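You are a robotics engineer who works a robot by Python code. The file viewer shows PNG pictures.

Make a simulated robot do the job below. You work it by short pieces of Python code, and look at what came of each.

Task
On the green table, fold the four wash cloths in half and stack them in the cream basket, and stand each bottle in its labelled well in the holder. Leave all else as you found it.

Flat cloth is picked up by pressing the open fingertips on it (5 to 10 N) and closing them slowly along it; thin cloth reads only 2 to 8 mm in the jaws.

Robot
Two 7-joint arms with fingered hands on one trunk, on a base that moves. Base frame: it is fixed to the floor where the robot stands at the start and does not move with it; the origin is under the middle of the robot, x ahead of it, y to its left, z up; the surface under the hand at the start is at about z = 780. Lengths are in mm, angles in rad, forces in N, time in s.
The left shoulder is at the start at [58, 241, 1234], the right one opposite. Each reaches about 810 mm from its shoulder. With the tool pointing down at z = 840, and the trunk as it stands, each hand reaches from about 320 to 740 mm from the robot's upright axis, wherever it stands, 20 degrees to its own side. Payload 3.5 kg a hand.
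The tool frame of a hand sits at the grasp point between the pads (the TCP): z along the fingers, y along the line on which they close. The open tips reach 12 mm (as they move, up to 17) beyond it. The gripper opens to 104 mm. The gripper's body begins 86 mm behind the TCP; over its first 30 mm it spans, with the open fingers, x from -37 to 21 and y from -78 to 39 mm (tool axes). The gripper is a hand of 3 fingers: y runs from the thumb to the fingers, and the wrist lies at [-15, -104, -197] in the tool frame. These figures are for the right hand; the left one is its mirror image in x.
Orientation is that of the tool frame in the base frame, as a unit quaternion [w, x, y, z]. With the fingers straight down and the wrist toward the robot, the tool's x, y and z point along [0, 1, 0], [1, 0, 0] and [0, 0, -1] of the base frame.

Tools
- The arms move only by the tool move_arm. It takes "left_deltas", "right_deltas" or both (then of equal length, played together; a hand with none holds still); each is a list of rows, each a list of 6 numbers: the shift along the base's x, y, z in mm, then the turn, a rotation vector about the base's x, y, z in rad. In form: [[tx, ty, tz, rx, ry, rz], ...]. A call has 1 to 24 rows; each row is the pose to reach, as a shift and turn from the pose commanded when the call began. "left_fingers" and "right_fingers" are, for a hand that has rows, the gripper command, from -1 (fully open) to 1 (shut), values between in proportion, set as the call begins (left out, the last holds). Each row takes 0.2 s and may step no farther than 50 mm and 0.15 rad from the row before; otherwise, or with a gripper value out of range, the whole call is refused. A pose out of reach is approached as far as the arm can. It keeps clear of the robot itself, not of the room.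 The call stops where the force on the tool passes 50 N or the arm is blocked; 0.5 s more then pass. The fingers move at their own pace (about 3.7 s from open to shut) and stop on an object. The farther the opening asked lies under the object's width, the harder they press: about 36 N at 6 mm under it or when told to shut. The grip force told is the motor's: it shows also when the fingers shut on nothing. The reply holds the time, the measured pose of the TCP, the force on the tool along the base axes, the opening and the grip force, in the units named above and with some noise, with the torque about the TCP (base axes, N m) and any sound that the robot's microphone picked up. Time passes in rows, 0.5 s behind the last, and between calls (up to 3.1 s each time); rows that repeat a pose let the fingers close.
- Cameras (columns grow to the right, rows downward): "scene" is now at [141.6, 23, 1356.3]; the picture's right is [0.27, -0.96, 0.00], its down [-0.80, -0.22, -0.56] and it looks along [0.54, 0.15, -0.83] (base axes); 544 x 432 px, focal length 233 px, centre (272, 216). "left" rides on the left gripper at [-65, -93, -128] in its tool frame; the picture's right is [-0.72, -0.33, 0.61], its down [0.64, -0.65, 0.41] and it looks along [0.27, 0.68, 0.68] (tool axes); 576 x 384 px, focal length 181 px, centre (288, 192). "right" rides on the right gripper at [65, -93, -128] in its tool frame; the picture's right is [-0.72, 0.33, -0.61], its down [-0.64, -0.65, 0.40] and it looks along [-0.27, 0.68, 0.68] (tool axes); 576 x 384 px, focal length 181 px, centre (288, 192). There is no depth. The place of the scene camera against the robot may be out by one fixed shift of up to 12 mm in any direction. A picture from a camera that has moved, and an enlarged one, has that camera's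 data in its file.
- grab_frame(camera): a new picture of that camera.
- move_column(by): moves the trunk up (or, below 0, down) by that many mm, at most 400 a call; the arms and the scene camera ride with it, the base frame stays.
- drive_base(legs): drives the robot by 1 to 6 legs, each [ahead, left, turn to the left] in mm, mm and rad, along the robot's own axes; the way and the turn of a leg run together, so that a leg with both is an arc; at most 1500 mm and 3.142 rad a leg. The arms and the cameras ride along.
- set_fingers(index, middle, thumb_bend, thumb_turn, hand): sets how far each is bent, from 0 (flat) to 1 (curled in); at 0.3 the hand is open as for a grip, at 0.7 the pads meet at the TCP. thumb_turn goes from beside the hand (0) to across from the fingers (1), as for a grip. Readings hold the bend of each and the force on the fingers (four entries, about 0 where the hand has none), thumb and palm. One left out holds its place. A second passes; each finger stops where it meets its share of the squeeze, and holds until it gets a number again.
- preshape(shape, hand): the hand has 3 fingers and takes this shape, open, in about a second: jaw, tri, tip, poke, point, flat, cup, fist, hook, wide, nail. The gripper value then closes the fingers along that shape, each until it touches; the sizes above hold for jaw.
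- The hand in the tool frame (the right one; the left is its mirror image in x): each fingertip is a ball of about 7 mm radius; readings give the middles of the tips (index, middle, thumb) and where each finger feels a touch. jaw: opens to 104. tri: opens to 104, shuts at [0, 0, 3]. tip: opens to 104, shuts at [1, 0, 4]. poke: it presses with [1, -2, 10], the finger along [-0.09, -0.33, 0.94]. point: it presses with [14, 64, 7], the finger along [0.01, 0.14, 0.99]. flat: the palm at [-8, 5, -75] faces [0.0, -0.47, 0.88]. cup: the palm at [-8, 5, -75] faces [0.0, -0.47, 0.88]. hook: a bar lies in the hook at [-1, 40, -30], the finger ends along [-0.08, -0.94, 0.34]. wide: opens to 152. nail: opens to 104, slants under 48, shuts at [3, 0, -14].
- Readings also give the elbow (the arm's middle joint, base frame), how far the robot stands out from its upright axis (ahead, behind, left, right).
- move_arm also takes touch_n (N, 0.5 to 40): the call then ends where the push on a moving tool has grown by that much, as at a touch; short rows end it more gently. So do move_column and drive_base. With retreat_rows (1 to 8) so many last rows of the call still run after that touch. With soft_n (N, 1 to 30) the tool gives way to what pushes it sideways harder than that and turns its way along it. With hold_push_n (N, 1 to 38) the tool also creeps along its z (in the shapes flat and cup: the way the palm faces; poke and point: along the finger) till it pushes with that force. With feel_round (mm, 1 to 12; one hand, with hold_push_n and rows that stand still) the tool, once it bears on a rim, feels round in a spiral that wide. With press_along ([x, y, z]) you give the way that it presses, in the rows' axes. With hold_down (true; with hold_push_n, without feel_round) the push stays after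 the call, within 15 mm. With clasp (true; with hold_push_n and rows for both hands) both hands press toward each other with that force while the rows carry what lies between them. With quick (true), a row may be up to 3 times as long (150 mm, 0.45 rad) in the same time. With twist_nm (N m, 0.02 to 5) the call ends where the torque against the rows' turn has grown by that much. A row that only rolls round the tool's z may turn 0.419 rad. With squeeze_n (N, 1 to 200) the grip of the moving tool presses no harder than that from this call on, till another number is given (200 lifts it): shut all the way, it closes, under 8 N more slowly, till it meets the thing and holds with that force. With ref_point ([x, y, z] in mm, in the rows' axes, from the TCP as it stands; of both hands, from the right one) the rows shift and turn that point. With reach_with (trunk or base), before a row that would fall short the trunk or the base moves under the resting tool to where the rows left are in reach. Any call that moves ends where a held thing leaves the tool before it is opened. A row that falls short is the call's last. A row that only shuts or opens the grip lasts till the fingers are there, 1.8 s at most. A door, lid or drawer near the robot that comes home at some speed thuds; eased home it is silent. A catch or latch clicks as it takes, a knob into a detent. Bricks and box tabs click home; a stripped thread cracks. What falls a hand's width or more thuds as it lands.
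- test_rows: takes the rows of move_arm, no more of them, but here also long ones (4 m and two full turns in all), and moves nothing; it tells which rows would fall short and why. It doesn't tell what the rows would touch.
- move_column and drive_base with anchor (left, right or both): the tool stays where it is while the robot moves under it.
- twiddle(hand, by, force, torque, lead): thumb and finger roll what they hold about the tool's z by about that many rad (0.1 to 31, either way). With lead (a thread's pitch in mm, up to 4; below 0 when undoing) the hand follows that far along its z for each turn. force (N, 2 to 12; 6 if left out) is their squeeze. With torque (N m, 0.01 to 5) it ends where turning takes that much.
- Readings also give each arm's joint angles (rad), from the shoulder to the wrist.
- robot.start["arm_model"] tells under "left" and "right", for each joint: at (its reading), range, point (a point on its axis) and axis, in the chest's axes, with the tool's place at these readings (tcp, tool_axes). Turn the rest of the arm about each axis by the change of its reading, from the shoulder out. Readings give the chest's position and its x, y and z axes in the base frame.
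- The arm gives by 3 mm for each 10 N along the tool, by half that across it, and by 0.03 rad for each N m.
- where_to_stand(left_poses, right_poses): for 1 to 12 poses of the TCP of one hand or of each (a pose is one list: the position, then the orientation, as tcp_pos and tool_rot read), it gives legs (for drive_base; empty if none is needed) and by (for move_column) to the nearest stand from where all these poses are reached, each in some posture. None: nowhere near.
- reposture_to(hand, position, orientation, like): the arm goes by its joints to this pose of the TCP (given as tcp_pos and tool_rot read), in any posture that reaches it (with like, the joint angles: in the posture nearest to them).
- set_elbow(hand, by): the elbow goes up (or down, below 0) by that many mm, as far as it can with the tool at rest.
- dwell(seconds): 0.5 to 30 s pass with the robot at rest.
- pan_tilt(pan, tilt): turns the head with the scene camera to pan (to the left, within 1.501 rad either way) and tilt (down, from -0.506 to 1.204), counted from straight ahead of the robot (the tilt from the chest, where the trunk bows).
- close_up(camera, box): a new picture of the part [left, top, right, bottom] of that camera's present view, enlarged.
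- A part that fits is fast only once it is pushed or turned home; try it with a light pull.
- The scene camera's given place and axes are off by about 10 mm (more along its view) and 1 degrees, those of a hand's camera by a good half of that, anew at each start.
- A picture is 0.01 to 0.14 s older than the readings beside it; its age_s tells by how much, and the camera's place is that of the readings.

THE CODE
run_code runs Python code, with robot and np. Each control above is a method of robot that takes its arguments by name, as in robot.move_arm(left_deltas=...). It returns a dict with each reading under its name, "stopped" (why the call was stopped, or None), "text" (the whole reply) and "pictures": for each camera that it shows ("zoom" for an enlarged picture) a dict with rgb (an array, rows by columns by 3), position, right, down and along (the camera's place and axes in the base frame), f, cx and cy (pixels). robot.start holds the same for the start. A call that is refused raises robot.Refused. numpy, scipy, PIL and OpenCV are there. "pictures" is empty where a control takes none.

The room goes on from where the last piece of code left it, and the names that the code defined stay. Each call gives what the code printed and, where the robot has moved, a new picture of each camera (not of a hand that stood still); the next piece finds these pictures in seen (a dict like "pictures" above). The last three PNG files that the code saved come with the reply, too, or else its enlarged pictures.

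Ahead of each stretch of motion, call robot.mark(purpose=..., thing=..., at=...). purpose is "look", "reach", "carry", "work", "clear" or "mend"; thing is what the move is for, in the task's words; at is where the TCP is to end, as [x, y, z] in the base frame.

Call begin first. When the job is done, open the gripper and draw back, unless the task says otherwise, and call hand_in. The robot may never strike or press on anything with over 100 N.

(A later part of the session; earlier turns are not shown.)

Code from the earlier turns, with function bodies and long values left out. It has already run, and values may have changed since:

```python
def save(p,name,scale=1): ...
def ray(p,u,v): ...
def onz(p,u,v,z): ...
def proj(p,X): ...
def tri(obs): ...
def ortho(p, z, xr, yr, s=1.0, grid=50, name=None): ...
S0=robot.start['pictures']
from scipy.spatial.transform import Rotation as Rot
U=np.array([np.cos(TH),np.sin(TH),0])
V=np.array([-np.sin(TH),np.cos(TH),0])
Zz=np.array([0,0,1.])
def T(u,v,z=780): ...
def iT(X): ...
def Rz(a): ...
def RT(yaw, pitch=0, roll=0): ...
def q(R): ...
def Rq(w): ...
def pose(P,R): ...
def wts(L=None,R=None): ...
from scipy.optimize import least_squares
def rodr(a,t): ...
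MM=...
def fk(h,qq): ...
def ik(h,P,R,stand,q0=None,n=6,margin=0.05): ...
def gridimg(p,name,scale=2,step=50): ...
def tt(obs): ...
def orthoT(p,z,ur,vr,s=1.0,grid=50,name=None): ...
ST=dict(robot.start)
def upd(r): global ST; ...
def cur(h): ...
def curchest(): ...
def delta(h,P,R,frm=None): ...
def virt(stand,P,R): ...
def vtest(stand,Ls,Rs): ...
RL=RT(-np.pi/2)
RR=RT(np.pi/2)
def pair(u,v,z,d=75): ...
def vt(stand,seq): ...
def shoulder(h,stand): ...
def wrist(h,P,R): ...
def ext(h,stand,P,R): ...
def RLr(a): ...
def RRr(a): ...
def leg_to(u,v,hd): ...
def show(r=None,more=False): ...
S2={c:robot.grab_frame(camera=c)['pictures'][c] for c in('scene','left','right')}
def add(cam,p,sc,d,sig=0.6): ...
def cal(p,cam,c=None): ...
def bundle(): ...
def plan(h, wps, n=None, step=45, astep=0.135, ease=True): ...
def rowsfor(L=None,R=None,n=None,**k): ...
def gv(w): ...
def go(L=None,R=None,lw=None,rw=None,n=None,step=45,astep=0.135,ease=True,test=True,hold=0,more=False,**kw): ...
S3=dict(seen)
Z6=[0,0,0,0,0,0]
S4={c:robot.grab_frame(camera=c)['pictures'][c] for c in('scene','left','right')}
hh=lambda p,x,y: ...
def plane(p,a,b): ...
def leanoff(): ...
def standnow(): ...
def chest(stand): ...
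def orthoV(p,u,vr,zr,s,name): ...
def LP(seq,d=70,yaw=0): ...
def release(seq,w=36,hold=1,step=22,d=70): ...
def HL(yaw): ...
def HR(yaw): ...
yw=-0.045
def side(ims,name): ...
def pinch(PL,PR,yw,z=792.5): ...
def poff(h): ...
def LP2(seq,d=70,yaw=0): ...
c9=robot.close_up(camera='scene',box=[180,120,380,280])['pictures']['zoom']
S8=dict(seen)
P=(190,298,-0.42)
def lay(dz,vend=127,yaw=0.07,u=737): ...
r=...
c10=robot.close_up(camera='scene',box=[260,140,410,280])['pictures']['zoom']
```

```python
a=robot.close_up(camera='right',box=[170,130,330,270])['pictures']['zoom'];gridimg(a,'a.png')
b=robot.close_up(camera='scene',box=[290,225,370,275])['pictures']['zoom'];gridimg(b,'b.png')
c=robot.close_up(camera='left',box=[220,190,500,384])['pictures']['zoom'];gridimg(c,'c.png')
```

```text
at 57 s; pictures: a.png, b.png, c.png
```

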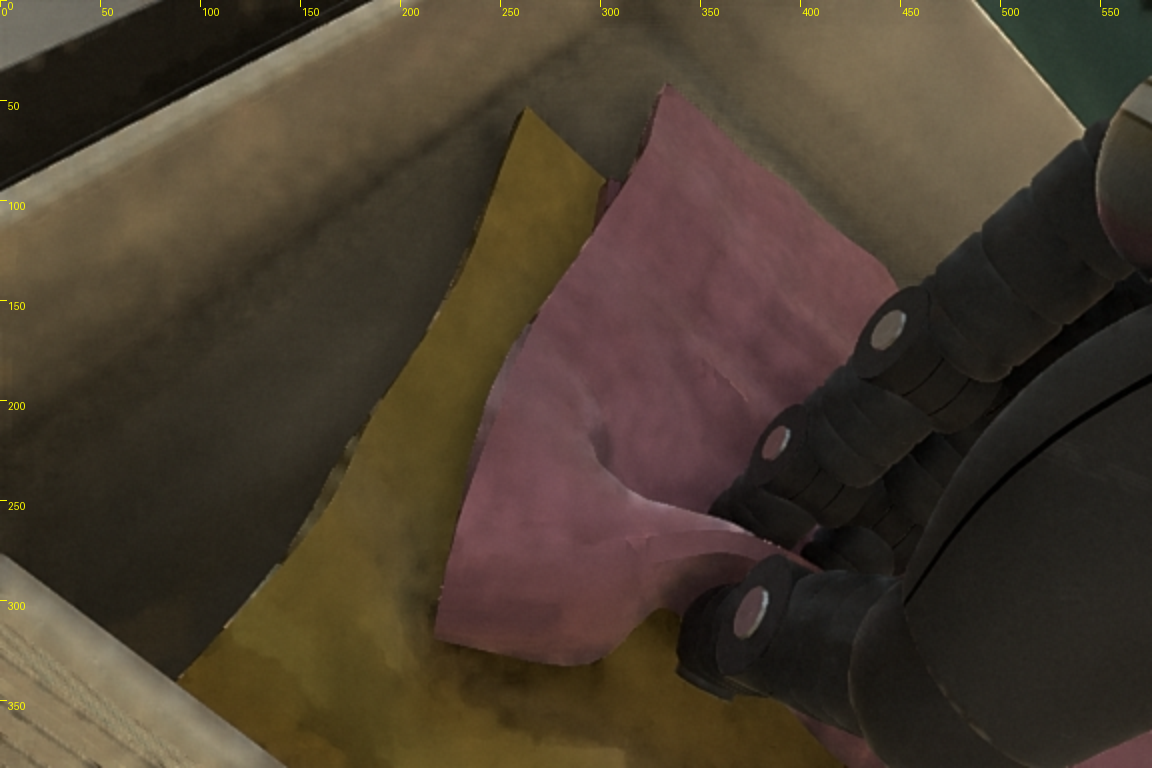

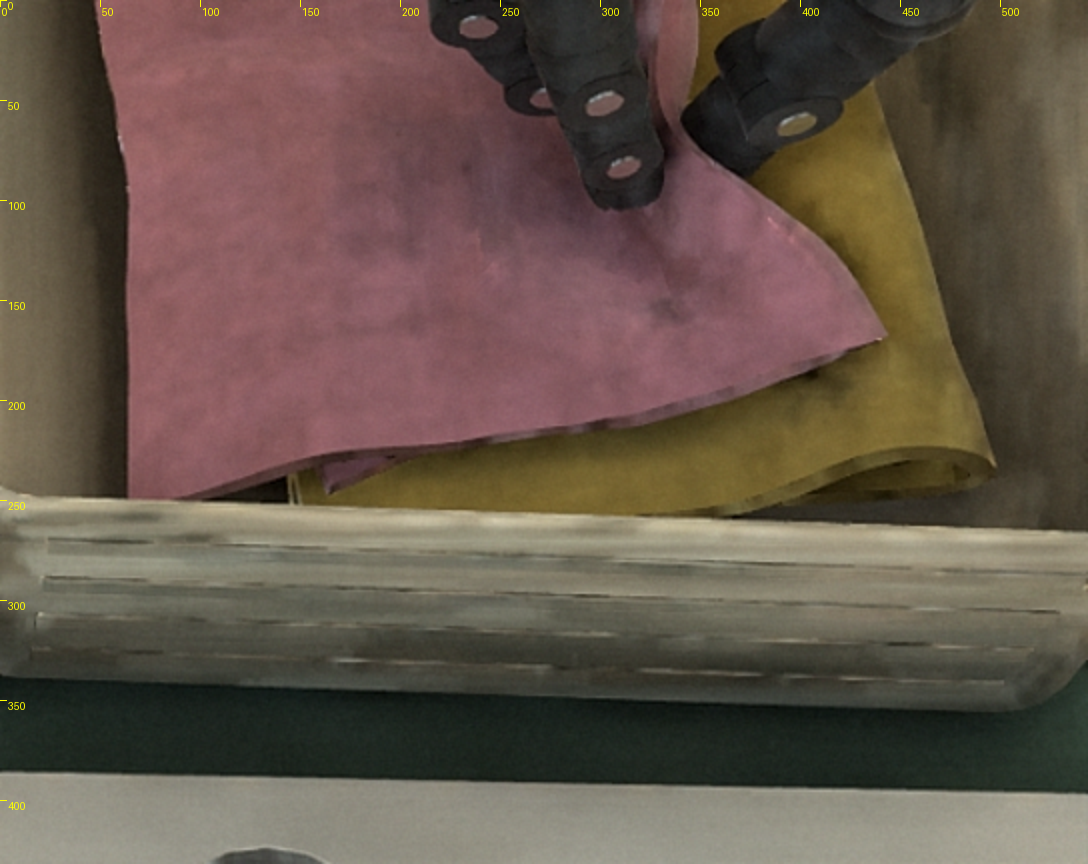

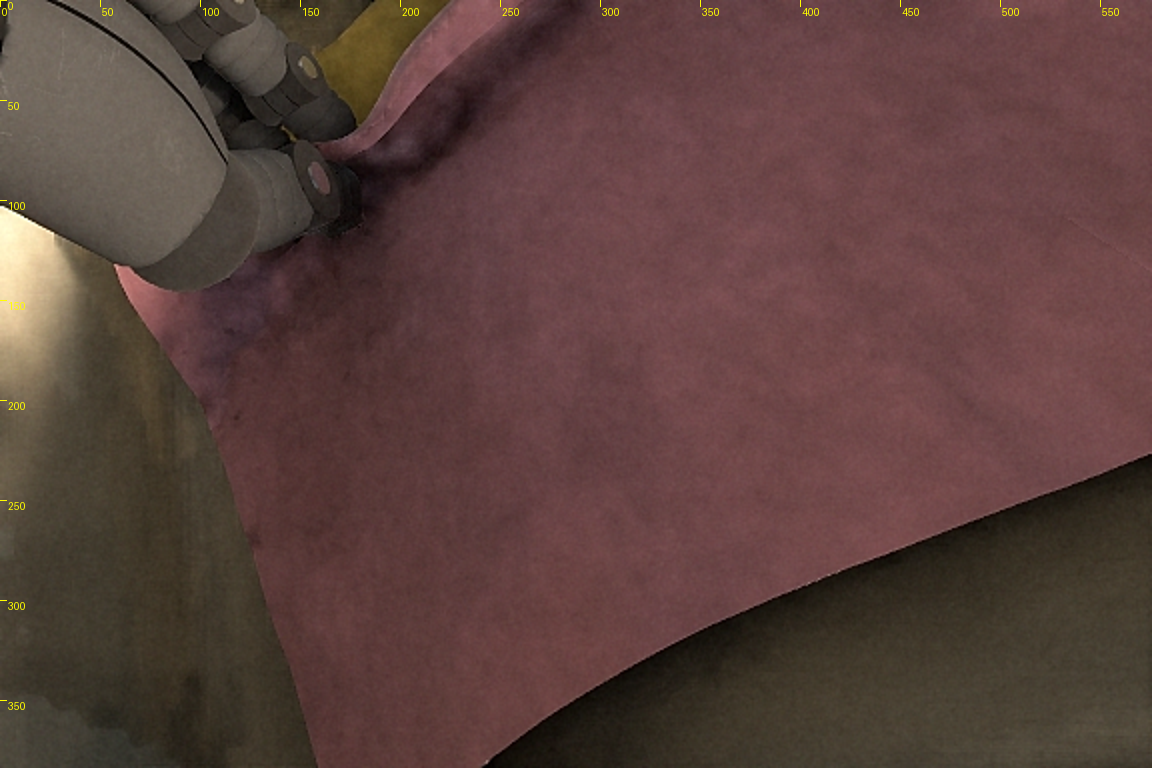

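```python
def onu(p,x,y,u):
    o,d=ray(p,x,y);return iT(o+d*(u-o@U)/(d@U))
g=cal(c10,'scene')
for n,(x,y),u in [('L mid pin',(576,247),793),('L mid outer',(596,247),793),('L dist pin',(541,284),793),('L base knuckle',(660,160),793),('R thumb pin',(627,539),657),('R thumb outer',(648,540),657),('R thumb bulge',(715,480),660)]:
    print(n,onu(g,x/2,y/2,u).round())
for x,y in [(818,690),(760,420),(700,180),(680,120)]: print('rim',iT(onz(g,x/2,y/2,850)).round())
side([orthoT(g,798,(570,900),(40,280),2.5),orthoT(cal(seen['right'],'right'),798,(570,900),(40,280),2.5)],'a.png')
```

```text
L mid pin [793. 109. 856.]
L mid outer [793. 101. 856.]
L dist pin [793. 119. 833.]
L base knuckle [793.  87. 904.]
R thumb pin [657. 108. 842.]
R thumb outer [657. 100. 842.]
R thumb bulge [660.  85. 876.]
rim [592.  57. 850.]
rim [707.  50. 850.]
rim [840.  46. 850.]
rim [879.  47. 850.]
at 57 s; pictures: a.png
```

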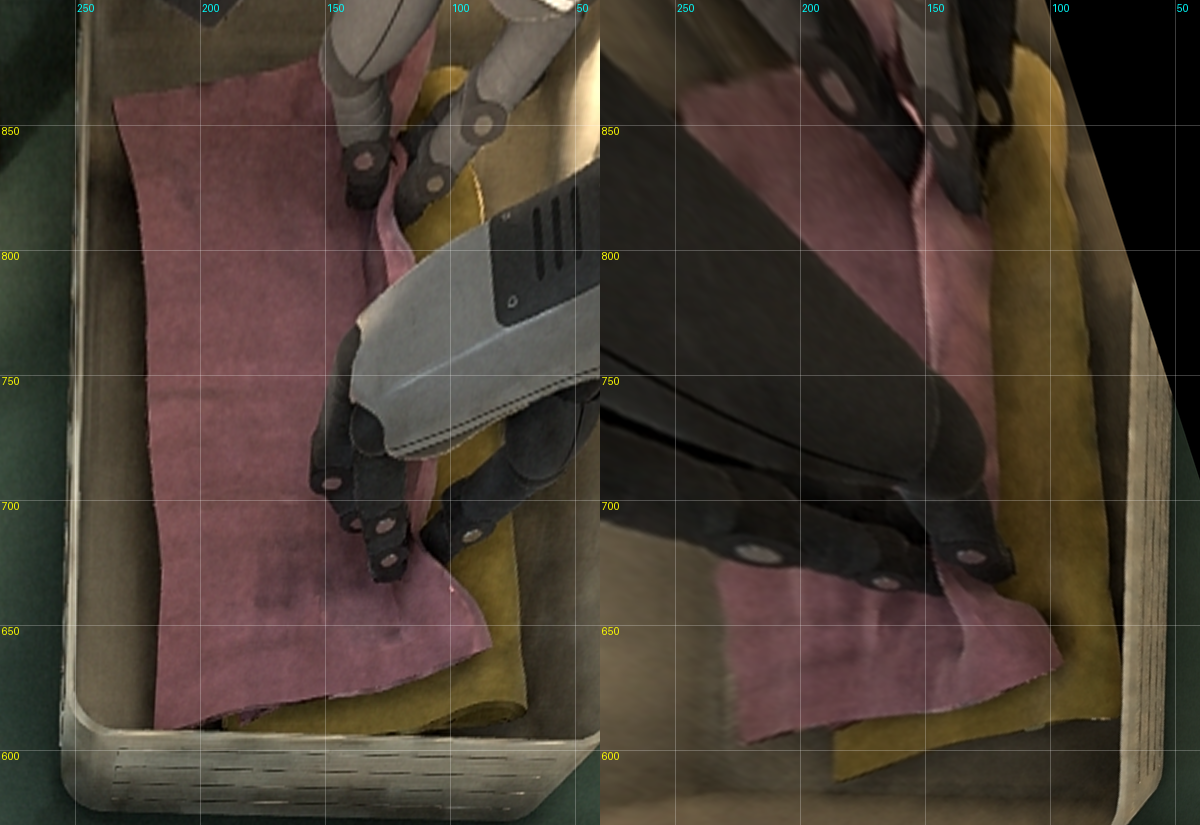

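```python
r=go(**LP2([(735,114,824),(733,104,830)],d=69.5,yaw=0.07),step=9,more=True)
c11=robot.close_up(camera='scene',box=[260,140,410,280])['pictures']['zoom'];gridimg(c11,'a.png')
b=robot.close_up(camera='scene',box=[290,225,370,275])['pictures']['zoom'];gridimg(b,'b.png')
```

```text
4 rows
stopped: None | t 58.3
left tcp [803.1  98.4 830.3] F [0.0, 0.3, -0.2] w 0.0 g 36.4 elbow [ 600.  393. 1020.] q [ 1.12  0.1  -0.59  0.84  0.99 -1.18 -0.79]
   tips [[-5.9, -3.5, 1.1], [10.8, -1.5, 3.2], [0.5, -17.8, 1.7]] ff [0.0, 0.1, 0.0, 0.1, 0.1, 0.1] tq [-0.04, 0.13, -0.03] z [ 0.01 -0.02 -1.  ] y [ 0.07 -1.    0.02]
right tcp [663.2 109.8 830.5] F [0.3, 0.7, -0.3] w 0.0 g 36.2 elbow [ 421.  -70. 1079.] q [ 1.4   0.09 -1.49  0.88  1.96 -1.26 -1.44]
   tips [[6.8, -3.0, 2.1], [-10.4, -3.0, 2.0], [0.9, -17.7, 2.7]] ff [0.0, 0.0, 0.1, 0.0, 0.1, 0.0] tq [-0.07, -0.02, -0.06] z [-0.    0.02 -1.  ] y [-0.07  1.    0.02]
stand [189.25 298.09  -0.42 -60.2 ] [243.5, 258.6, -0.615] [680.0, 240.0, 330.0, 310.0]
at 58 s; pictures: scene, right, left, a.png, b.png
```

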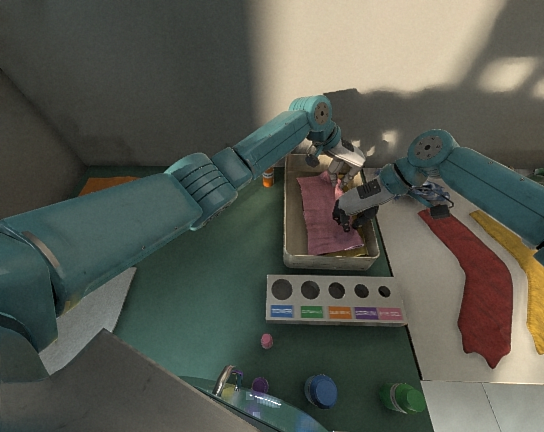

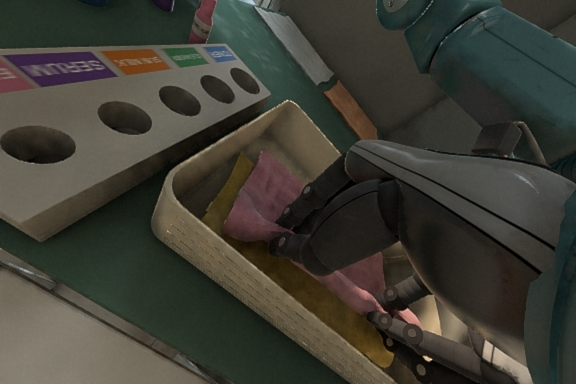

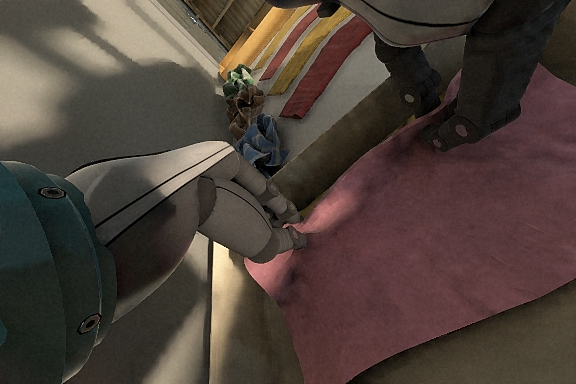

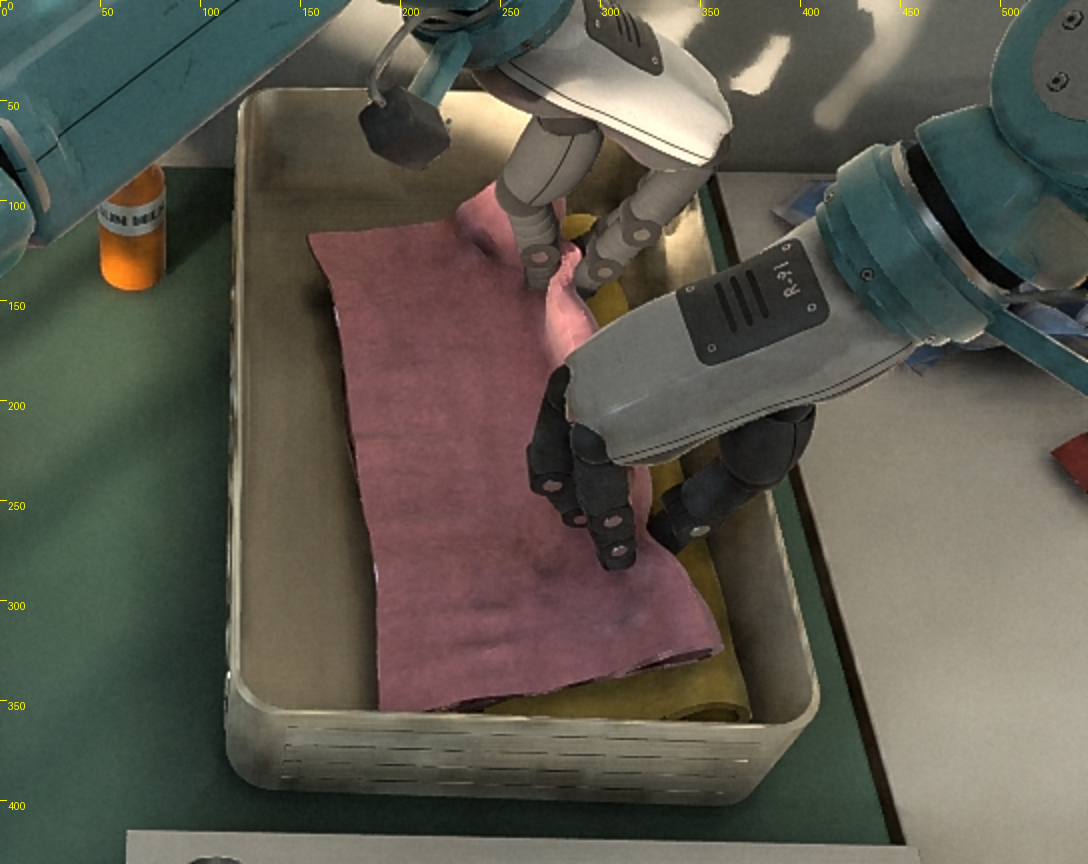

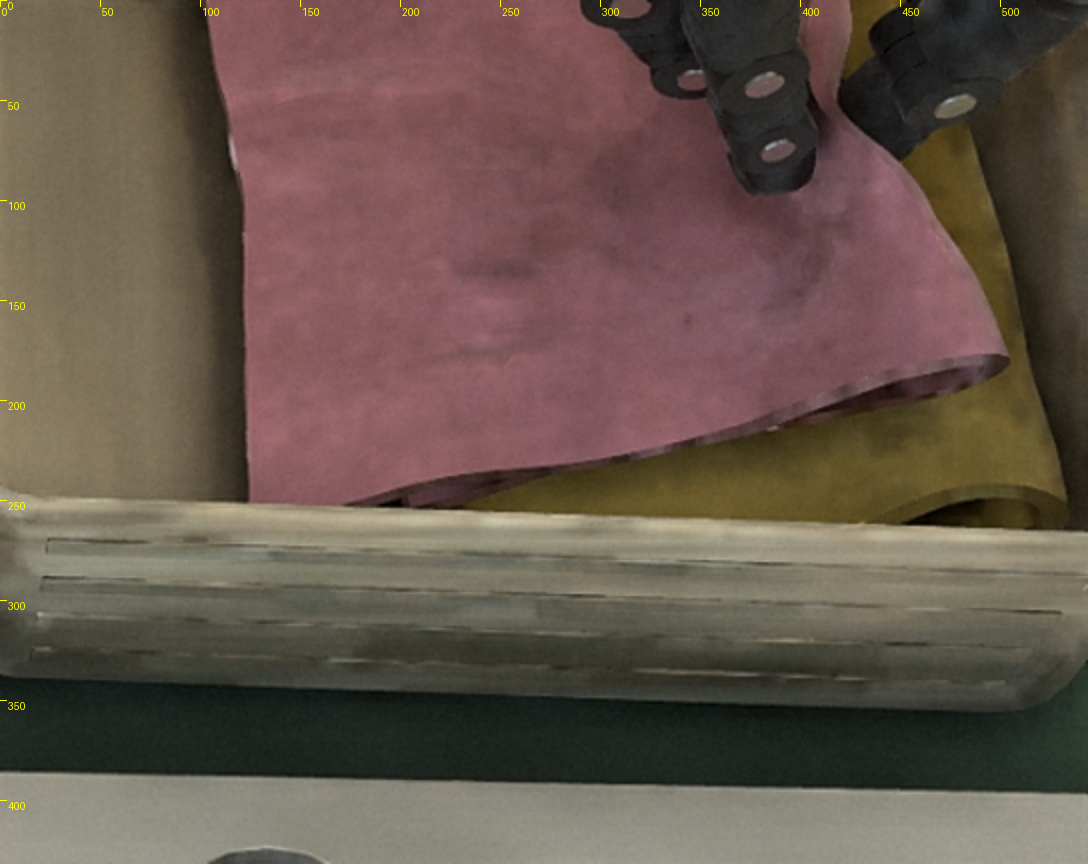

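```python
robot.mark(purpose='clear',thing='pink wash cloth',at=T(795,250,940).tolist())
def release(end,w=26,up=32):
    pl,Rl=cur('left');pr,Rr=cur('right')
    Ls=[(pl+Zz*up+V*5,Rl)]+end['L'];Rs=[(pr+Zz*up+V*5,Rr)]+end['R']
    rows=rowsfor(L=Ls,R=Rs,step=28)
    for k in rows: rows[k]=[Z6]+rows[k]
    t=robot.test_rows(**rows)
    if 'fall short' in t['text']: print('NOT MOVED',t['text'][:600]);return
    r=upd(robot.move_arm(**rows,left_fingers=gv(w),right_fingers=gv(w)));show(r,True);return r
r=release(dict(L=[(T(795,170,915),RL),(T(780,330,940),RL)],R=[(T(655,135,915),RR),(T(620,190,945),RR)]))
c12=robot.close_up(camera='scene',box=[260,140,410,280])['pictures']['zoom'];gridimg(c12,'a.png')
```

```text
stopped: None | t 61.9
left tcp [779.7 330.3 939.8] F [0.1, -0.5, -0.5] w 26.9 g 0.0 elbow [ 593.  580. 1010.] q [ 0.87  0.68 -0.29  1.61  1.32 -1.64 -0.7 ]
   tips [[-6.0, 20.2, 3.6], [10.6, 20.1, 3.8], [0.0, -21.2, 3.3]] ff [0.1, 0.0, 0.0, 0.0, 0.0, 0.0] tq [0.02, 0.03, -0.04] z [-0.01 -0.   -1.  ] y [ 0.01 -1.    0.  ]
right tcp [619.5 190.2 945.1] F [-0.1, -0.9, 0.2] w 26.4 g 0.1 elbow [ 423.  -96. 1140.] q [ 1.61  0.17 -1.51  1.41  1.93 -1.14 -0.86]
   tips [[5.9, 19.7, 4.3], [-10.8, 20.0, 3.7], [0.0, -21.2, 3.2]] ff [0.1, 0.0, 0.0, 0.0, 0.0, 0.0] tq [0.11, -0.02, -0.03] z [-0. -0. -1.] y [-0.  1. -0.]
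stand [189.18 298.24  -0.42 -60.1 ] [243.5, 258.7, -0.615] [570.0, 240.0, 500.0, 320.0]
at 62 s; pictures: scene, right, left, a.png
```

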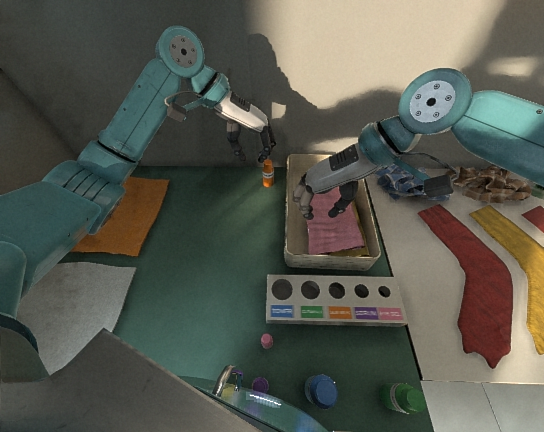

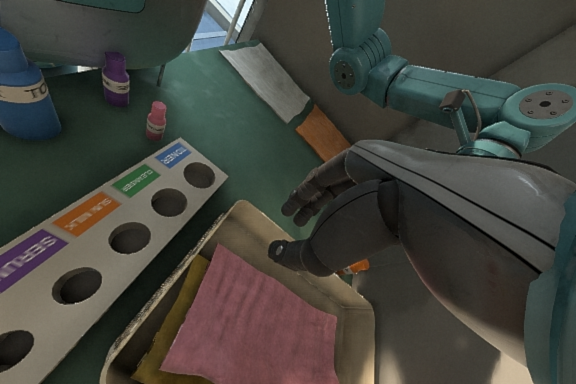

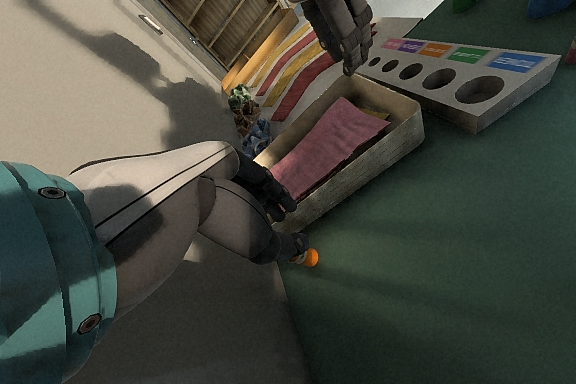

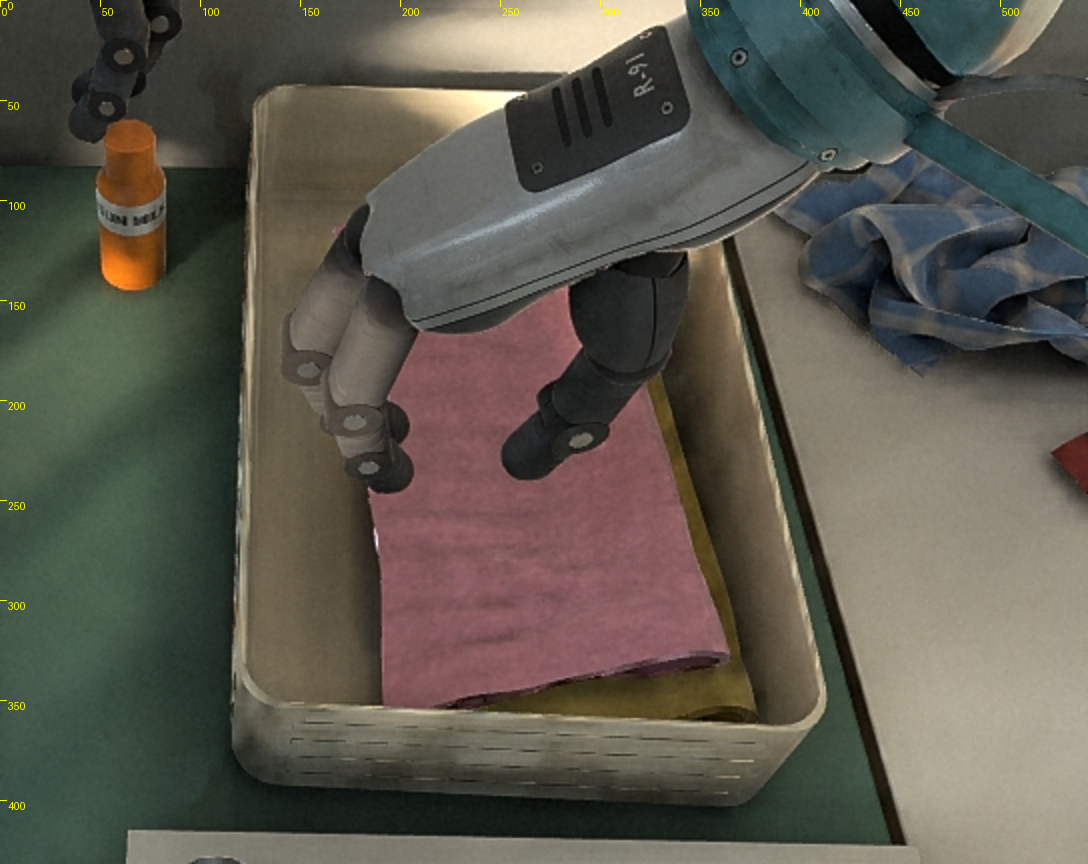

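```python
print(vt(standnow(),[(640,400,930,70),(640,455,830,70),(640,455,793,70),(650,450,1000,70)])['text'][:250])
Y=(70,305,-0.28)
robot.mark(purpose='reach',thing='white wash cloth',at=T(450,628,794).tolist())
r=upd(robot.drive_base(legs=[leg_to(*Y)]));show(r)
S9={c:robot.grab_frame(camera=c)['pictures'][c] for c in('scene','left','right')}
c13=robot.close_up(camera='scene',box=[10,170,230,345])['pictures']['zoom']
side([orthoT(cal(c13,'scene'),786,(280,900),(520,900),1.4),orthoT(cal(S2['scene'],'scene'),786,(280,900),(520,900),1.4),orthoT(cal(S0['left'],'left'),786,(280,900),(520,900),1.4)],'a.png')
```

```text
right hand would fall short: row 2, 3, 4 (row 2: joint 2 at its end (1 is at the shoulder); short by 57.0 mm and 0.0 rad; no clear posture reaches the last pose from here; it does with the base 71.0 mm ahead and 71.0 to the left; it does with the too
stopped: None | t 63.4
left tcp [650.3 420.3 940.3] F [0.8, -0.1, -0.3] w 26.9 g 0.1 elbow [ 431.  642. 1010.] q [ 0.87  0.68 -0.29  1.61  1.32 -1.65 -0.7 ]
right tcp [512.1 258.7 945.1] F [-0.4, -0.2, -0.2] w 26.4 g 0.0 elbow [ 358.  -52. 1140.] q [ 1.61  0.17 -1.51  1.41  1.93 -1.14 -0.86]
stand [ 70.6  304.36  -0.28 -60.  ] [127.3, 285.7, -0.472] [570.0, 240.0, 500.0, 320.0]
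at 63 s; pictures: scene, right, left, a.png
```

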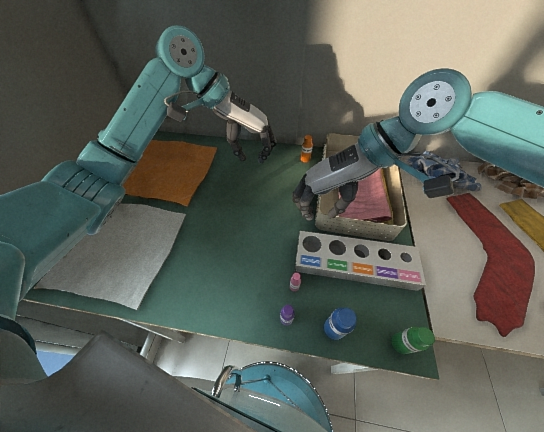

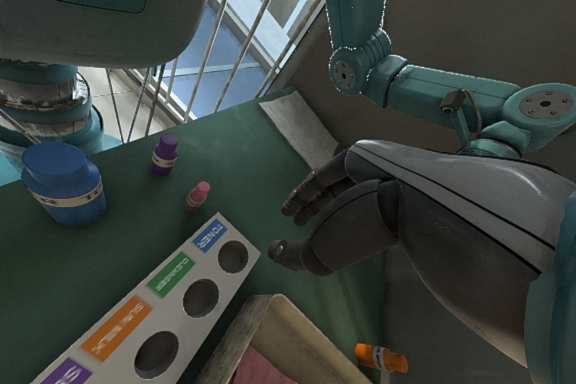

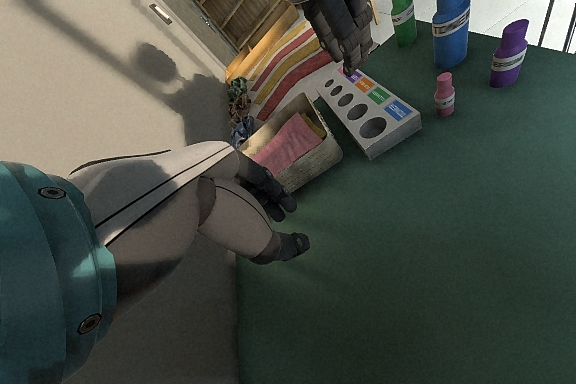

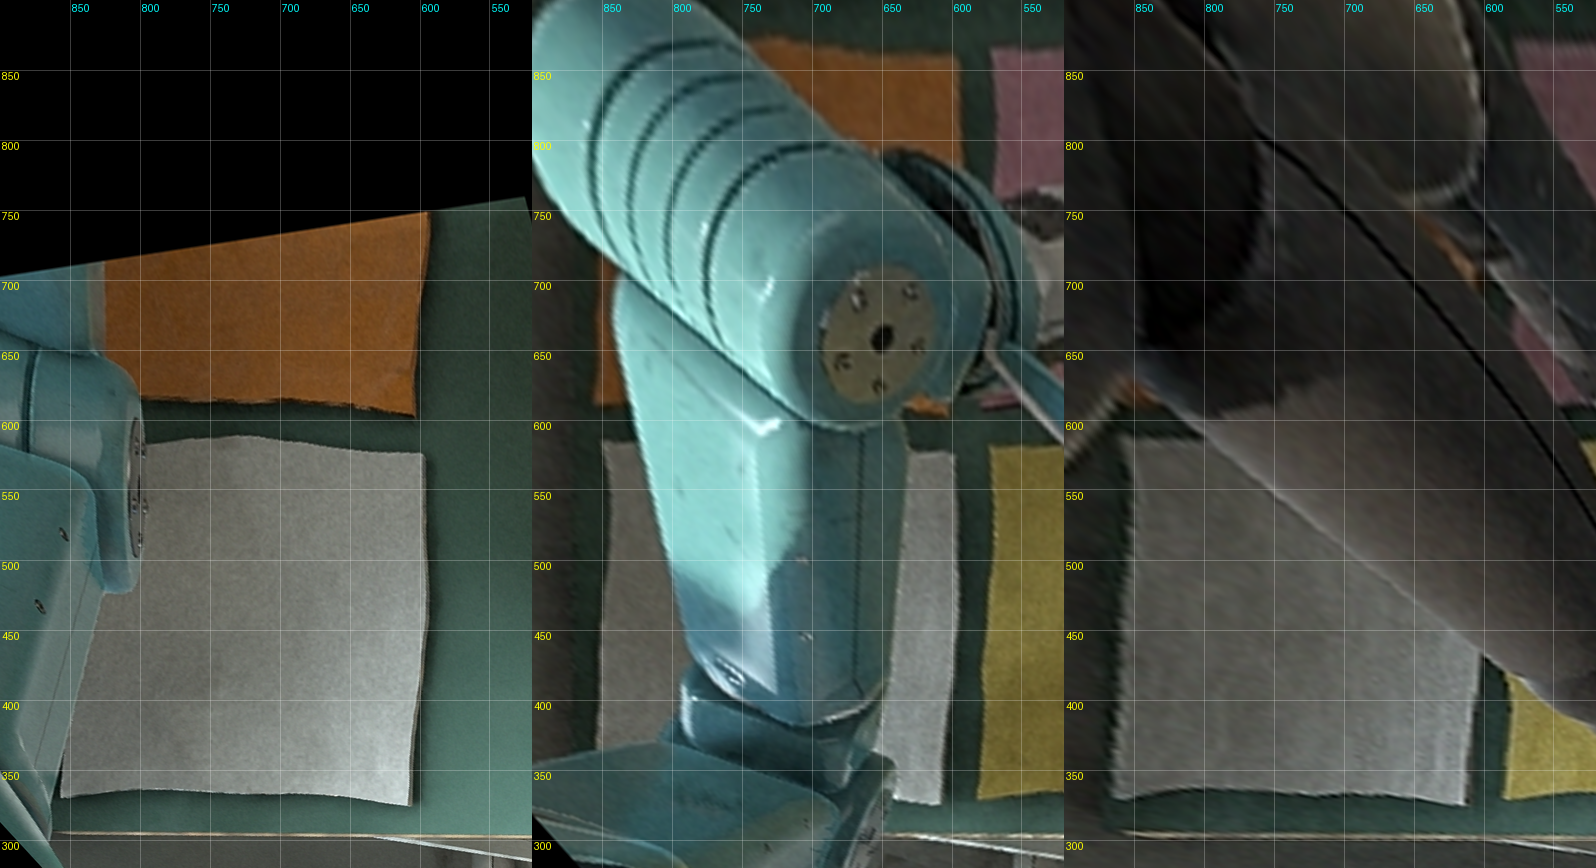

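```python
r1=cal(S3['right'],'right');r2=cal(S4['right'],'right');r3=cal(S9['right'],'right')
print('bar foot',tt([hh(r1,352,310),hh(r2,346,334)]),tt([hh(r1,229,222),hh(r2,235,260)]))
st=standnow()
def swivel(h,P,R,st):
    cp,cR=chest(st);m=MM[h];Pl=cR.T@(P-cp);Rl=cR.T@R;out=[]
    lo,hi=m['rg'][:,0]+.03,m['rg'][:,1]-.03;x0=np.clip(ST[h+'_joint angles'],lo+.01,hi-.01)
    for ez in range(820,1240,40):
        def res(x):
            p,r,pts=fk(h,x);return np.r_[(p-Pl),200*Rot.from_matrix(r.T@Rl).as_rotvec(),0.1*((cR@pts[3]+cp)[2]-ez)]
        s=least_squares(res,x0,bounds=(lo,hi),max_nfev=60)
        if np.linalg.norm(s.fun[:6])<1.5 and abs(s.fun[6])<1.5: out.append((iT(cR@fk(h,s.x)[2][3]+cp).round().tolist(),round(s.x[5],2)))
    return out
for yaw in [0,-0.4,-0.8]:
    print(yaw,swivel('left',T(455,632,794),RT(yaw),st))
    print('   end',swivel('left',T(455,375,794),RT(yaw),st))
    print(robot.test_rows(left_deltas=[delta('left',T(500,600,880),RT(yaw)),delta('left',T(455,632,794),RT(yaw)),delta('left',T(455,375,794),RT(yaw))])['text'][:200])
```

```text
bar foot (array([ 92., 862., 200.]), [0.9, 0.9]) (array([-127.,  821.,  258.]), [0.1, 0.1])
0 [([94.0, 581.0, 900.0], np.float64(-1.36)), ([76.0, 656.0, 940.0], np.float64(-1.2)), ([78.0, 709.0, 980.0], np.float64(-1.07)), ([91.0, 749.0, 1020.0], np.float64(-0.97)), ([114.0, 780.0, 1060.0], np.float64(-0.88)), ([144.0, 802.0, 1100.0], np.float64(-0.82))]
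   end [([256.0, 637.0, 900.0], np.float64(-1.73)), ([332.0, 665.0, 940.0], np.float64(-1.78)), ([385.0, 668.0, 980.0], np.float64(-1.78)), ([428.0, 658.0, 1020.0], np.float64(-1.76)), ([461.0, 638.0, 1060.0], np.float64(-1.71)), ([487.0, 609.0, 1100.0], np.float64(-1.65)), ([504.0, 570.0, 1140.0], np.float64(-1.57)), ([511.0, 532.0, 1171.0], np.float64(-1.49))]
left hand would fall short: row 3 (row 3: joint 4 at its end (1 is at the shoulder); short by 161.0 mm and 0.0 rad; another posture of the arm reaches the last pose; with reach_with the robot looks fo
-0.4 [([195.0, 500.0, 871.0], np.float64(-1.82)), ([113.0, 605.0, 900.0], np.float64(-1.47)), ([90.0, 668.0, 940.0], np.float64(-1.24)), ([86.0, 714.0, 980.0], np.float64(-1.06)), ([94.0, 750.0, 1020.0], np.float64(-0.89)), ([109.0, 778.0, 1060.0], np.float64(-0.74)), ([133.0, 799.0, 1100.0], np.float64(-0.59))]
   end [([213.0, 646.0, 900.0], np.float64(-1.45)), ([285.0, 693.0, 940.0], np.float64(-1.44)), ([340.0, 708.0, 980.0], np.float64(-1.42)), ([386.0, 707.0, 1020.0], np.float64(-1.4)), ([425.0, 694.0, 1060.0], np.float64(-1.37)), ([458.0, 670.0, 1100.0], np.float64(-1.34)), ([485.0, 634.0, 1140.0], np.float64(-1.31))]
every row is in reach
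left fingertips at the last pose, as now bent (base frame): [[531.0, 266.0, 790.0], [541.0, 280.0, 790.0], [501.0, 294.0, 791.0]]
-0.8 [([207.0, 546.0, 872.0], np.float64(-1.98)), ([144.0, 629.0, 900.0], np.float64(-1.64)), ([120.0, 687.0, 940.0], np.float64(-1.39)), ([114.0, 728.0, 980.0], np.float64(-1.18)), ([118.0, 760.0, 1020.0], np.float64(-1.0)), ([130.0, 785.0, 1060.0], np.float64(-0.82)), ([150.0, 803.0, 1100.0], np.float64(-0.64)), ([261.0, 810.0, 1220.0], np.float64(0.02))]
   end [([205.0, 646.0, 900.0], np.float64(-1.35)), ([261.0, 702.0, 940.0], np.float64(-1.23)), ([307.0, 727.0, 980.0], np.float64(-1.13)), ([349.0, 735.0, 1020.0], np.float64(-1.06)), ([387.0, 732.0, 1060.0], np.float64(-1.0)), ([422.0, 717.0, 1100.0], np.float64(-0.95)), ([454.0, 690.0, 1140.0], np.float64(-0.92)), ([471.0, 665.0, 1165.0], np.float64(-0.9))]
every row is in reach
left fingertips at the last pose, as now bent (base frame): [[524.0, 262.0, 790.0], [538.0, 271.0, 790.0], [507.0, 300.0, 791.0]]
at 63 s; pictures: scene
```

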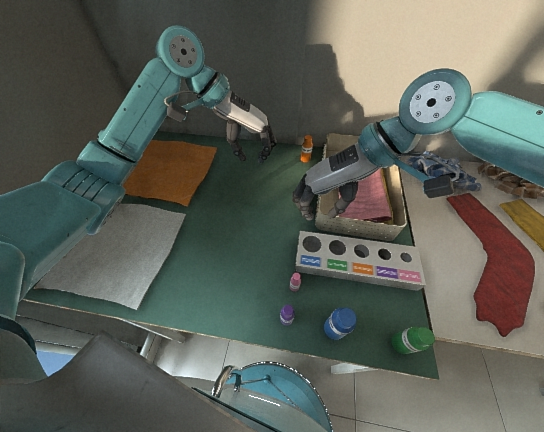

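```python
RD=RT(-0.38,0.01)
print(robot.test_rows(left_deltas=[delta('left',T(520,580,880),RT(-0.7)),delta('left',T(455,640,794),RD),delta('left',T(455,385,794),RD)])['text'][:200])
r=go(L=[(T(530,570,885),RT(-0.8)),(T(455,640,812),RD)],lw=104,more=True)
```

```text
every row is in reach
left fingertips at the last pose, as now bent (base frame): [[534.0, 276.0, 790.0], [543.0, 290.0, 790.0], [502.0, 303.0, 790.0]]
9 rows
stopped: None | t 66.3
left tcp [456.  639.6 812.3] F [0.3, 0.0, -0.5] w 96.0 g 0.1 elbow [ 90. 683. 951.] q [-0.55  0.37  0.77  2.31  0.97 -1.24 -0.36]
   tips [[-6.0, 57.0, 3.0], [10.6, 58.6, 4.3], [0.0, -59.8, 0.9]] ff [0.0, 0.0, 0.0, 0.0, 0.1, 0.1] tq [-0.05, 0.02, -0.02] z [ 0.01 -0.01 -1.  ] y [ 0.93 -0.37  0.01]
right tcp [512.  258.8 944.7] F [-0.6, 0.1, 0.2] w 26.4 g 0.2 elbow [ 357.  -52. 1140.] q [ 1.61  0.17 -1.51  1.41  1.93 -1.14 -0.86]
   tips [[5.9, 19.7, 4.3], [-10.8, 20.0, 3.7], [0.0, -21.2, 3.2]] ff [0.0, 0.1, 0.1, 0.1, 0.0, 0.1] tq [-0.02, -0.1, -0.04] z [-0. -0. -1.] y [-0.14  0.99 -0.  ]
stand [ 70.58 304.31  -0.28 -59.8 ] [126.8, 285.8, -0.472] [550.0, 240.0, 500.0, 320.0]
at 67 s; pictures: scene, left
```

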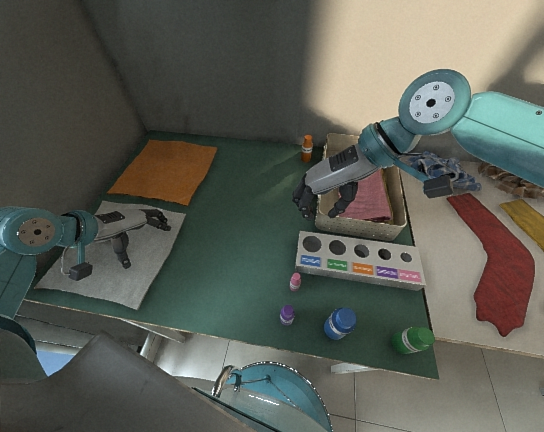

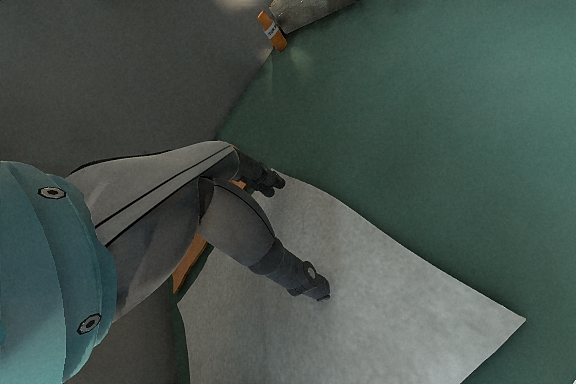

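```python
robot.mark(purpose='work',thing='white wash cloth',at=T(462,390,793).tolist())
r=go(L=[(T(455,642,791.5),RD)],step=10,more=True)
if ST['left_ft_force'][2]>2.5:
    p,R_=cur('left');d=T(8,-250,0);n=12
    t=np.arange(1,n+1)/n;t=t-0.6*np.sin(2*np.pi*t)/(2*np.pi)
    rows=[[*(d*a).tolist(),0,0,0] for a in t]
    r=upd(robot.move_arm(left_deltas=rows,hold_push_n=5));show(r,True)
```

```text
2 rows
stopped: None | t 68.5
left tcp [455.  641.3 793.2] F [-0.8, -1.1, 4.9] w 95.9 g 0.1 elbow [ 86. 671. 944.] q [-0.54  0.33  0.74  2.26  0.94 -1.2  -0.42]
   tips [[-6.0, 57.0, 3.0], [10.8, 59.9, 2.6], [0.0, -59.8, 0.9]] ff [0.0, 0.1, 0.1, 0.0, 0.0, 0.0] tq [-0.07, -0.05, -0.13] z [ 0.02 -0.   -1.  ] y [ 0.93 -0.37  0.01]
right tcp [511.9 258.3 944.5] F [-0.1, -0.5, 0.0] w 26.4 g 0.2 elbow [ 357.  -52. 1140.] q [ 1.61  0.17 -1.51  1.41  1.93 -1.14 -0.86]
   tips [[5.9, 19.7, 4.3], [-10.8, 20.0, 3.7], [0.0, -21.2, 3.2]] ff [0.1, 0.0, 0.0, 0.0, 0.1, 0.1] tq [0.04, -0.05, -0.02] z [-0. -0. -1.] y [-0.14  0.99 -0.  ]
stand [ 70.36 303.86  -0.28 -60.  ] [126.8, 285.8, -0.472] [550.0, 240.0, 500.0, 320.0]
stopped: None | t 71.5
left tcp [463.5 393.9 793.7] F [1.2, 5.1, 4.1] w 93.2 g 0.1 elbow [123. 529. 883.] q [-0.23 -0.02 -0.09  2.44 -0.04 -1.4  -0.04]
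   tips [[-6.1, 58.1, 3.1], [10.5, 59.3, 4.3], [-1.1, -56.0, 2.2]] ff [0.0, 0.0, 0.0, 0.0, 0.0, 0.0] tq [-0.14, -0.15, 0.07] z [ 0.02  0.   -1.  ] y [ 0.93 -0.36  0.01]
right tcp [511.8 259.  944.8] F [-0.3, -0.3, -0.3] w 26.4 g 0.1 elbow [ 358.  -52. 1140.] q [ 1.61  0.17 -1.51  1.41  1.93 -1.14 -0.86]
   tips [[5.9, 19.7, 4.3], [-10.8, 20.0, 3.7], [0.0, -21.2, 3.2]] ff [0.1, 0.0, 0.0, 0.0, 0.1, 0.0] tq [0.05, -0.07, -0.04] z [-0. -0. -1.] y [-0.14  0.99 -0.  ]
stand [ 70.36 304.56  -0.28 -60.  ] [126.8, 285.8, -0.472] [550.0, 240.0, 300.0, 320.0]
at 72 s; pictures: scene, left
```

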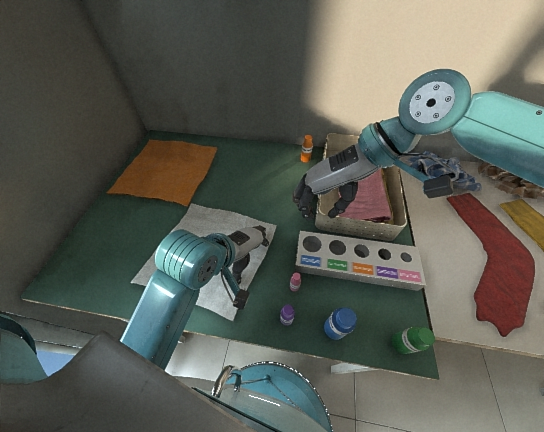

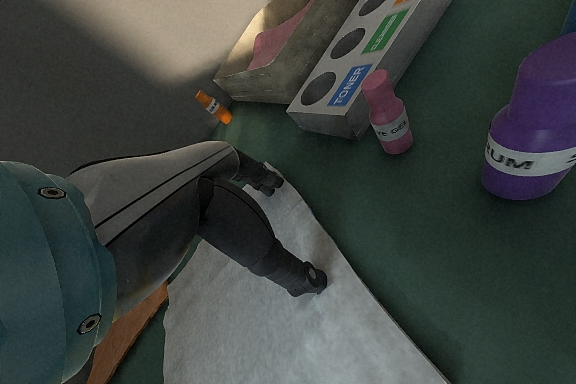

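```python
S10=dict(seen)
c14=robot.close_up(camera='scene',box=[115,185,305,335])['pictures']['zoom']
side([orthoT(cal(c14,'scene'),786,(300,630),(300,640),2.0),orthoT(cal(S10['left'],'left'),786,(300,630),(300,640),2.0)],'a.png')
c15=robot.close_up(camera='scene',box=[95,120,235,225])['pictures']['zoom']
orthoT(cal(c15,'scene'),786,(560,930),(560,900),2.0,name='b.png')
```

```text
at 75 s; pictures: a.png, b.png
```

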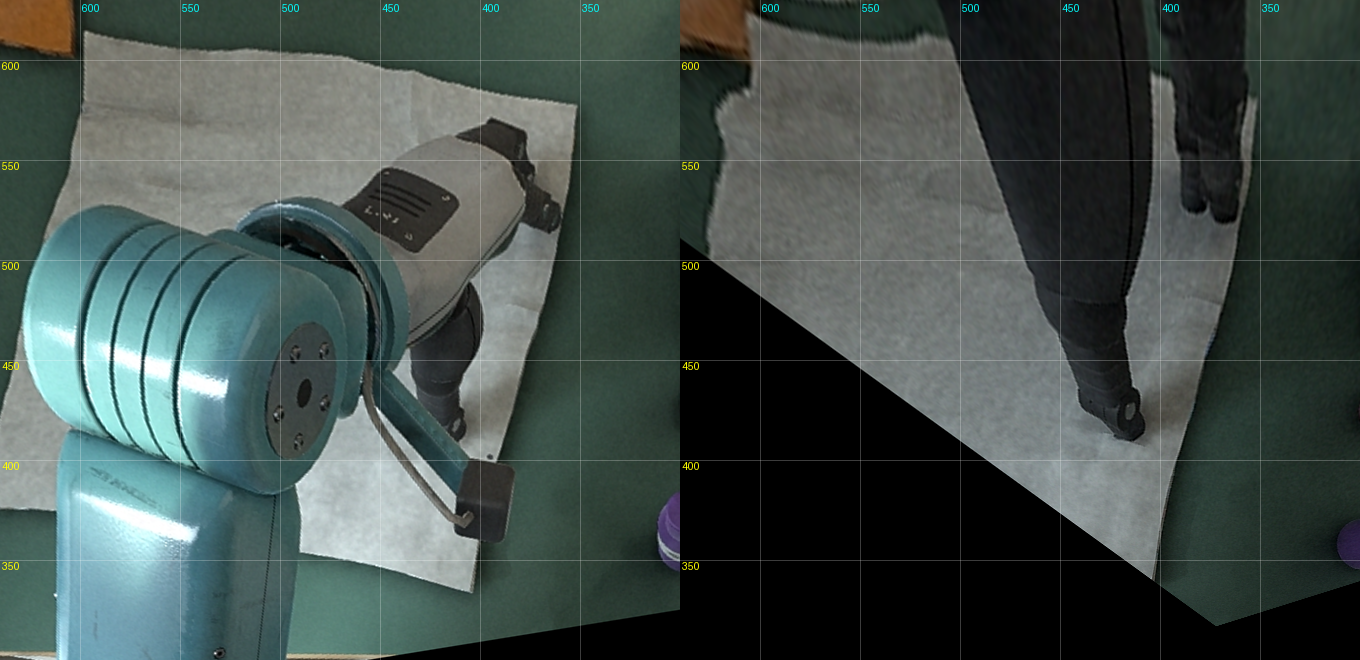

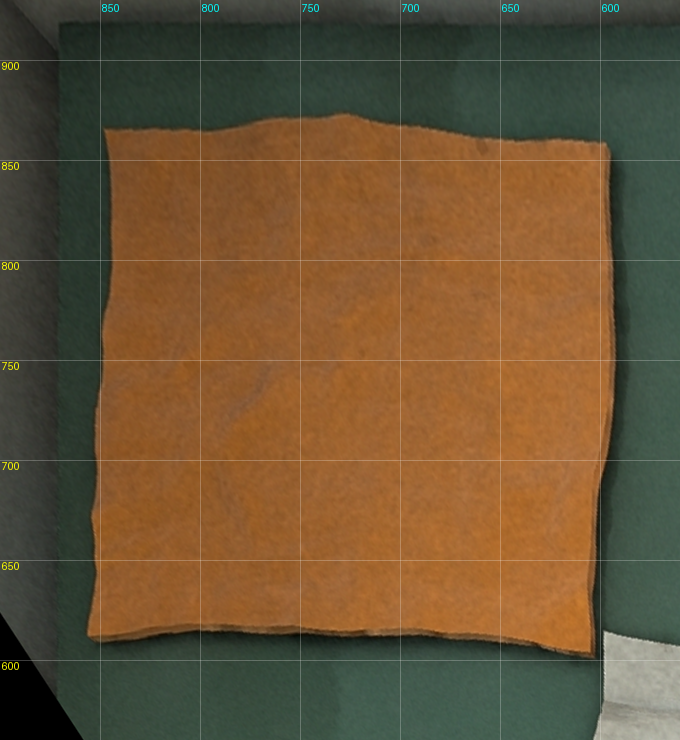

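```python
yw=-0.2
Lw=[(T(463,396,835),RD),(T(520,470,850),RT(-1.3)),(T(543.5,486.5,818),HL(yw))]
Rw=[(T(450,300,950),RR),(T(400,400,930),HR(yw)),(T(402,500,870),HR(yw)),(T(406.5,515,818),HR(yw))]
rows=rowsfor(L=Lw,R=Rw,step=35);print(len(rows['left_deltas']));print(robot.test_rows(**rows)['text'][:700])
for st in [(70,350,-0.28),(70,340,-0.2),(90,360,-0.3)]:
    print(st,vtest(st,[(T(543.5,486.5,880),HL(yw)),(T(543.5,486.5,792),HL(yw))],[(T(400,400,930),HR(yw)),(T(406.5,515,792),HR(yw))])['text'][:150])
```

```text
17
left hand would fall short: row 2, 3, 4, 5, 6 (row 2: joint 4 at its end (1 is at the shoulder); short by 10.0 mm and 0.0 rad; another posture of the arm reaches the last pose; with reach_with the robot looks for a place from which the rows are in reach)
right hand would fall short: row 17 (row 17: joint 2 at its end (1 is at the shoulder); short by 7.0 mm and 0.0 rad; no clear posture reaches the last pose from here; it does with the base 0.0 mm ahead and 100.0 to the left; it does with the tool turned by [0.489, -0.192, 0.0] rad about the base axes; with reach_with the robot looks for a place from which the rows are in reach)
left fingertips at the last pose, as now bent (base frame): [[59
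(70, 350, -0.28) every row is in reach
left fingertips at the last pose, as now bent (base frame): [[588.0, 278.0, 788.0], [603.0, 270.0, 786.0], [637.0, 381.0, 788.0]
(70, 340, -0.2) every row is in reach
left fingertips at the last pose, as now bent (base frame): [[588.0, 250.0, 788.0], [603.0, 242.0, 786.0], [645.0, 349.0, 788.0]
(90, 360, -0.3) every row is in reach
left fingertips at the last pose, as now bent (base frame): [[567.0, 280.0, 788.0], [582.0, 273.0, 786.0], [613.0, 385.0, 788.0]
at 78 s; pictures: scene
```

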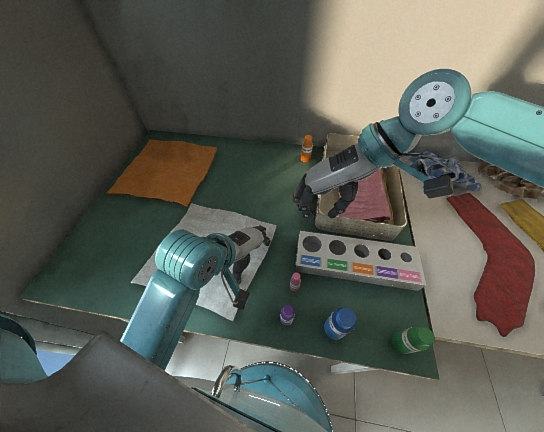

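```python
d=T(15,-42,0);rows=[[*(d*a).tolist(),0,0,0] for a in (0.25,0.65,0.92,1)]
print(robot.test_rows(left_deltas=rows)['text'][:120])
robot.mark(purpose='work',thing='white wash cloth',at=T(478,352,793).tolist())
r=upd(robot.move_arm(left_deltas=rows,hold_push_n=5));show(r)
c14=robot.close_up(camera='scene',box=[125,185,315,335])['pictures']['zoom']
side([orthoT(cal(c14,'scene'),786,(300,650),(280,640),2.0),orthoT(cal(robot.grab_frame(camera='left')['pictures']['left'],'left'),786,(300,650),(280,640),2.0)],'a.png')
```

```text
every row is in reach
left fingertips at the last pose, as now bent (base frame): [[581.0, 217.0, 790.0], [591.0, 230.0,
stopped: None | t 81.6
left tcp [477.5 351.2 793.5] F [-1.0, 4.0, 4.0] w 88.4 g 0.0 elbow [148. 506. 877.] q [-0.13 -0.06 -0.21  2.35 -0.16 -1.43  0.02]
right tcp [511.7 259.  944.8] F [-0.6, -0.4, 0.0] w 26.4 g 0.0 elbow [ 357.  -52. 1140.] q [ 1.61  0.17 -1.51  1.41  1.93 -1.14 -0.86]
stand [ 70.31 304.57  -0.28 -59.6 ] [126.8, 285.8, -0.472] [550.0, 240.0, 300.0, 320.0]
at 83 s; pictures: scene, left, a.png
```

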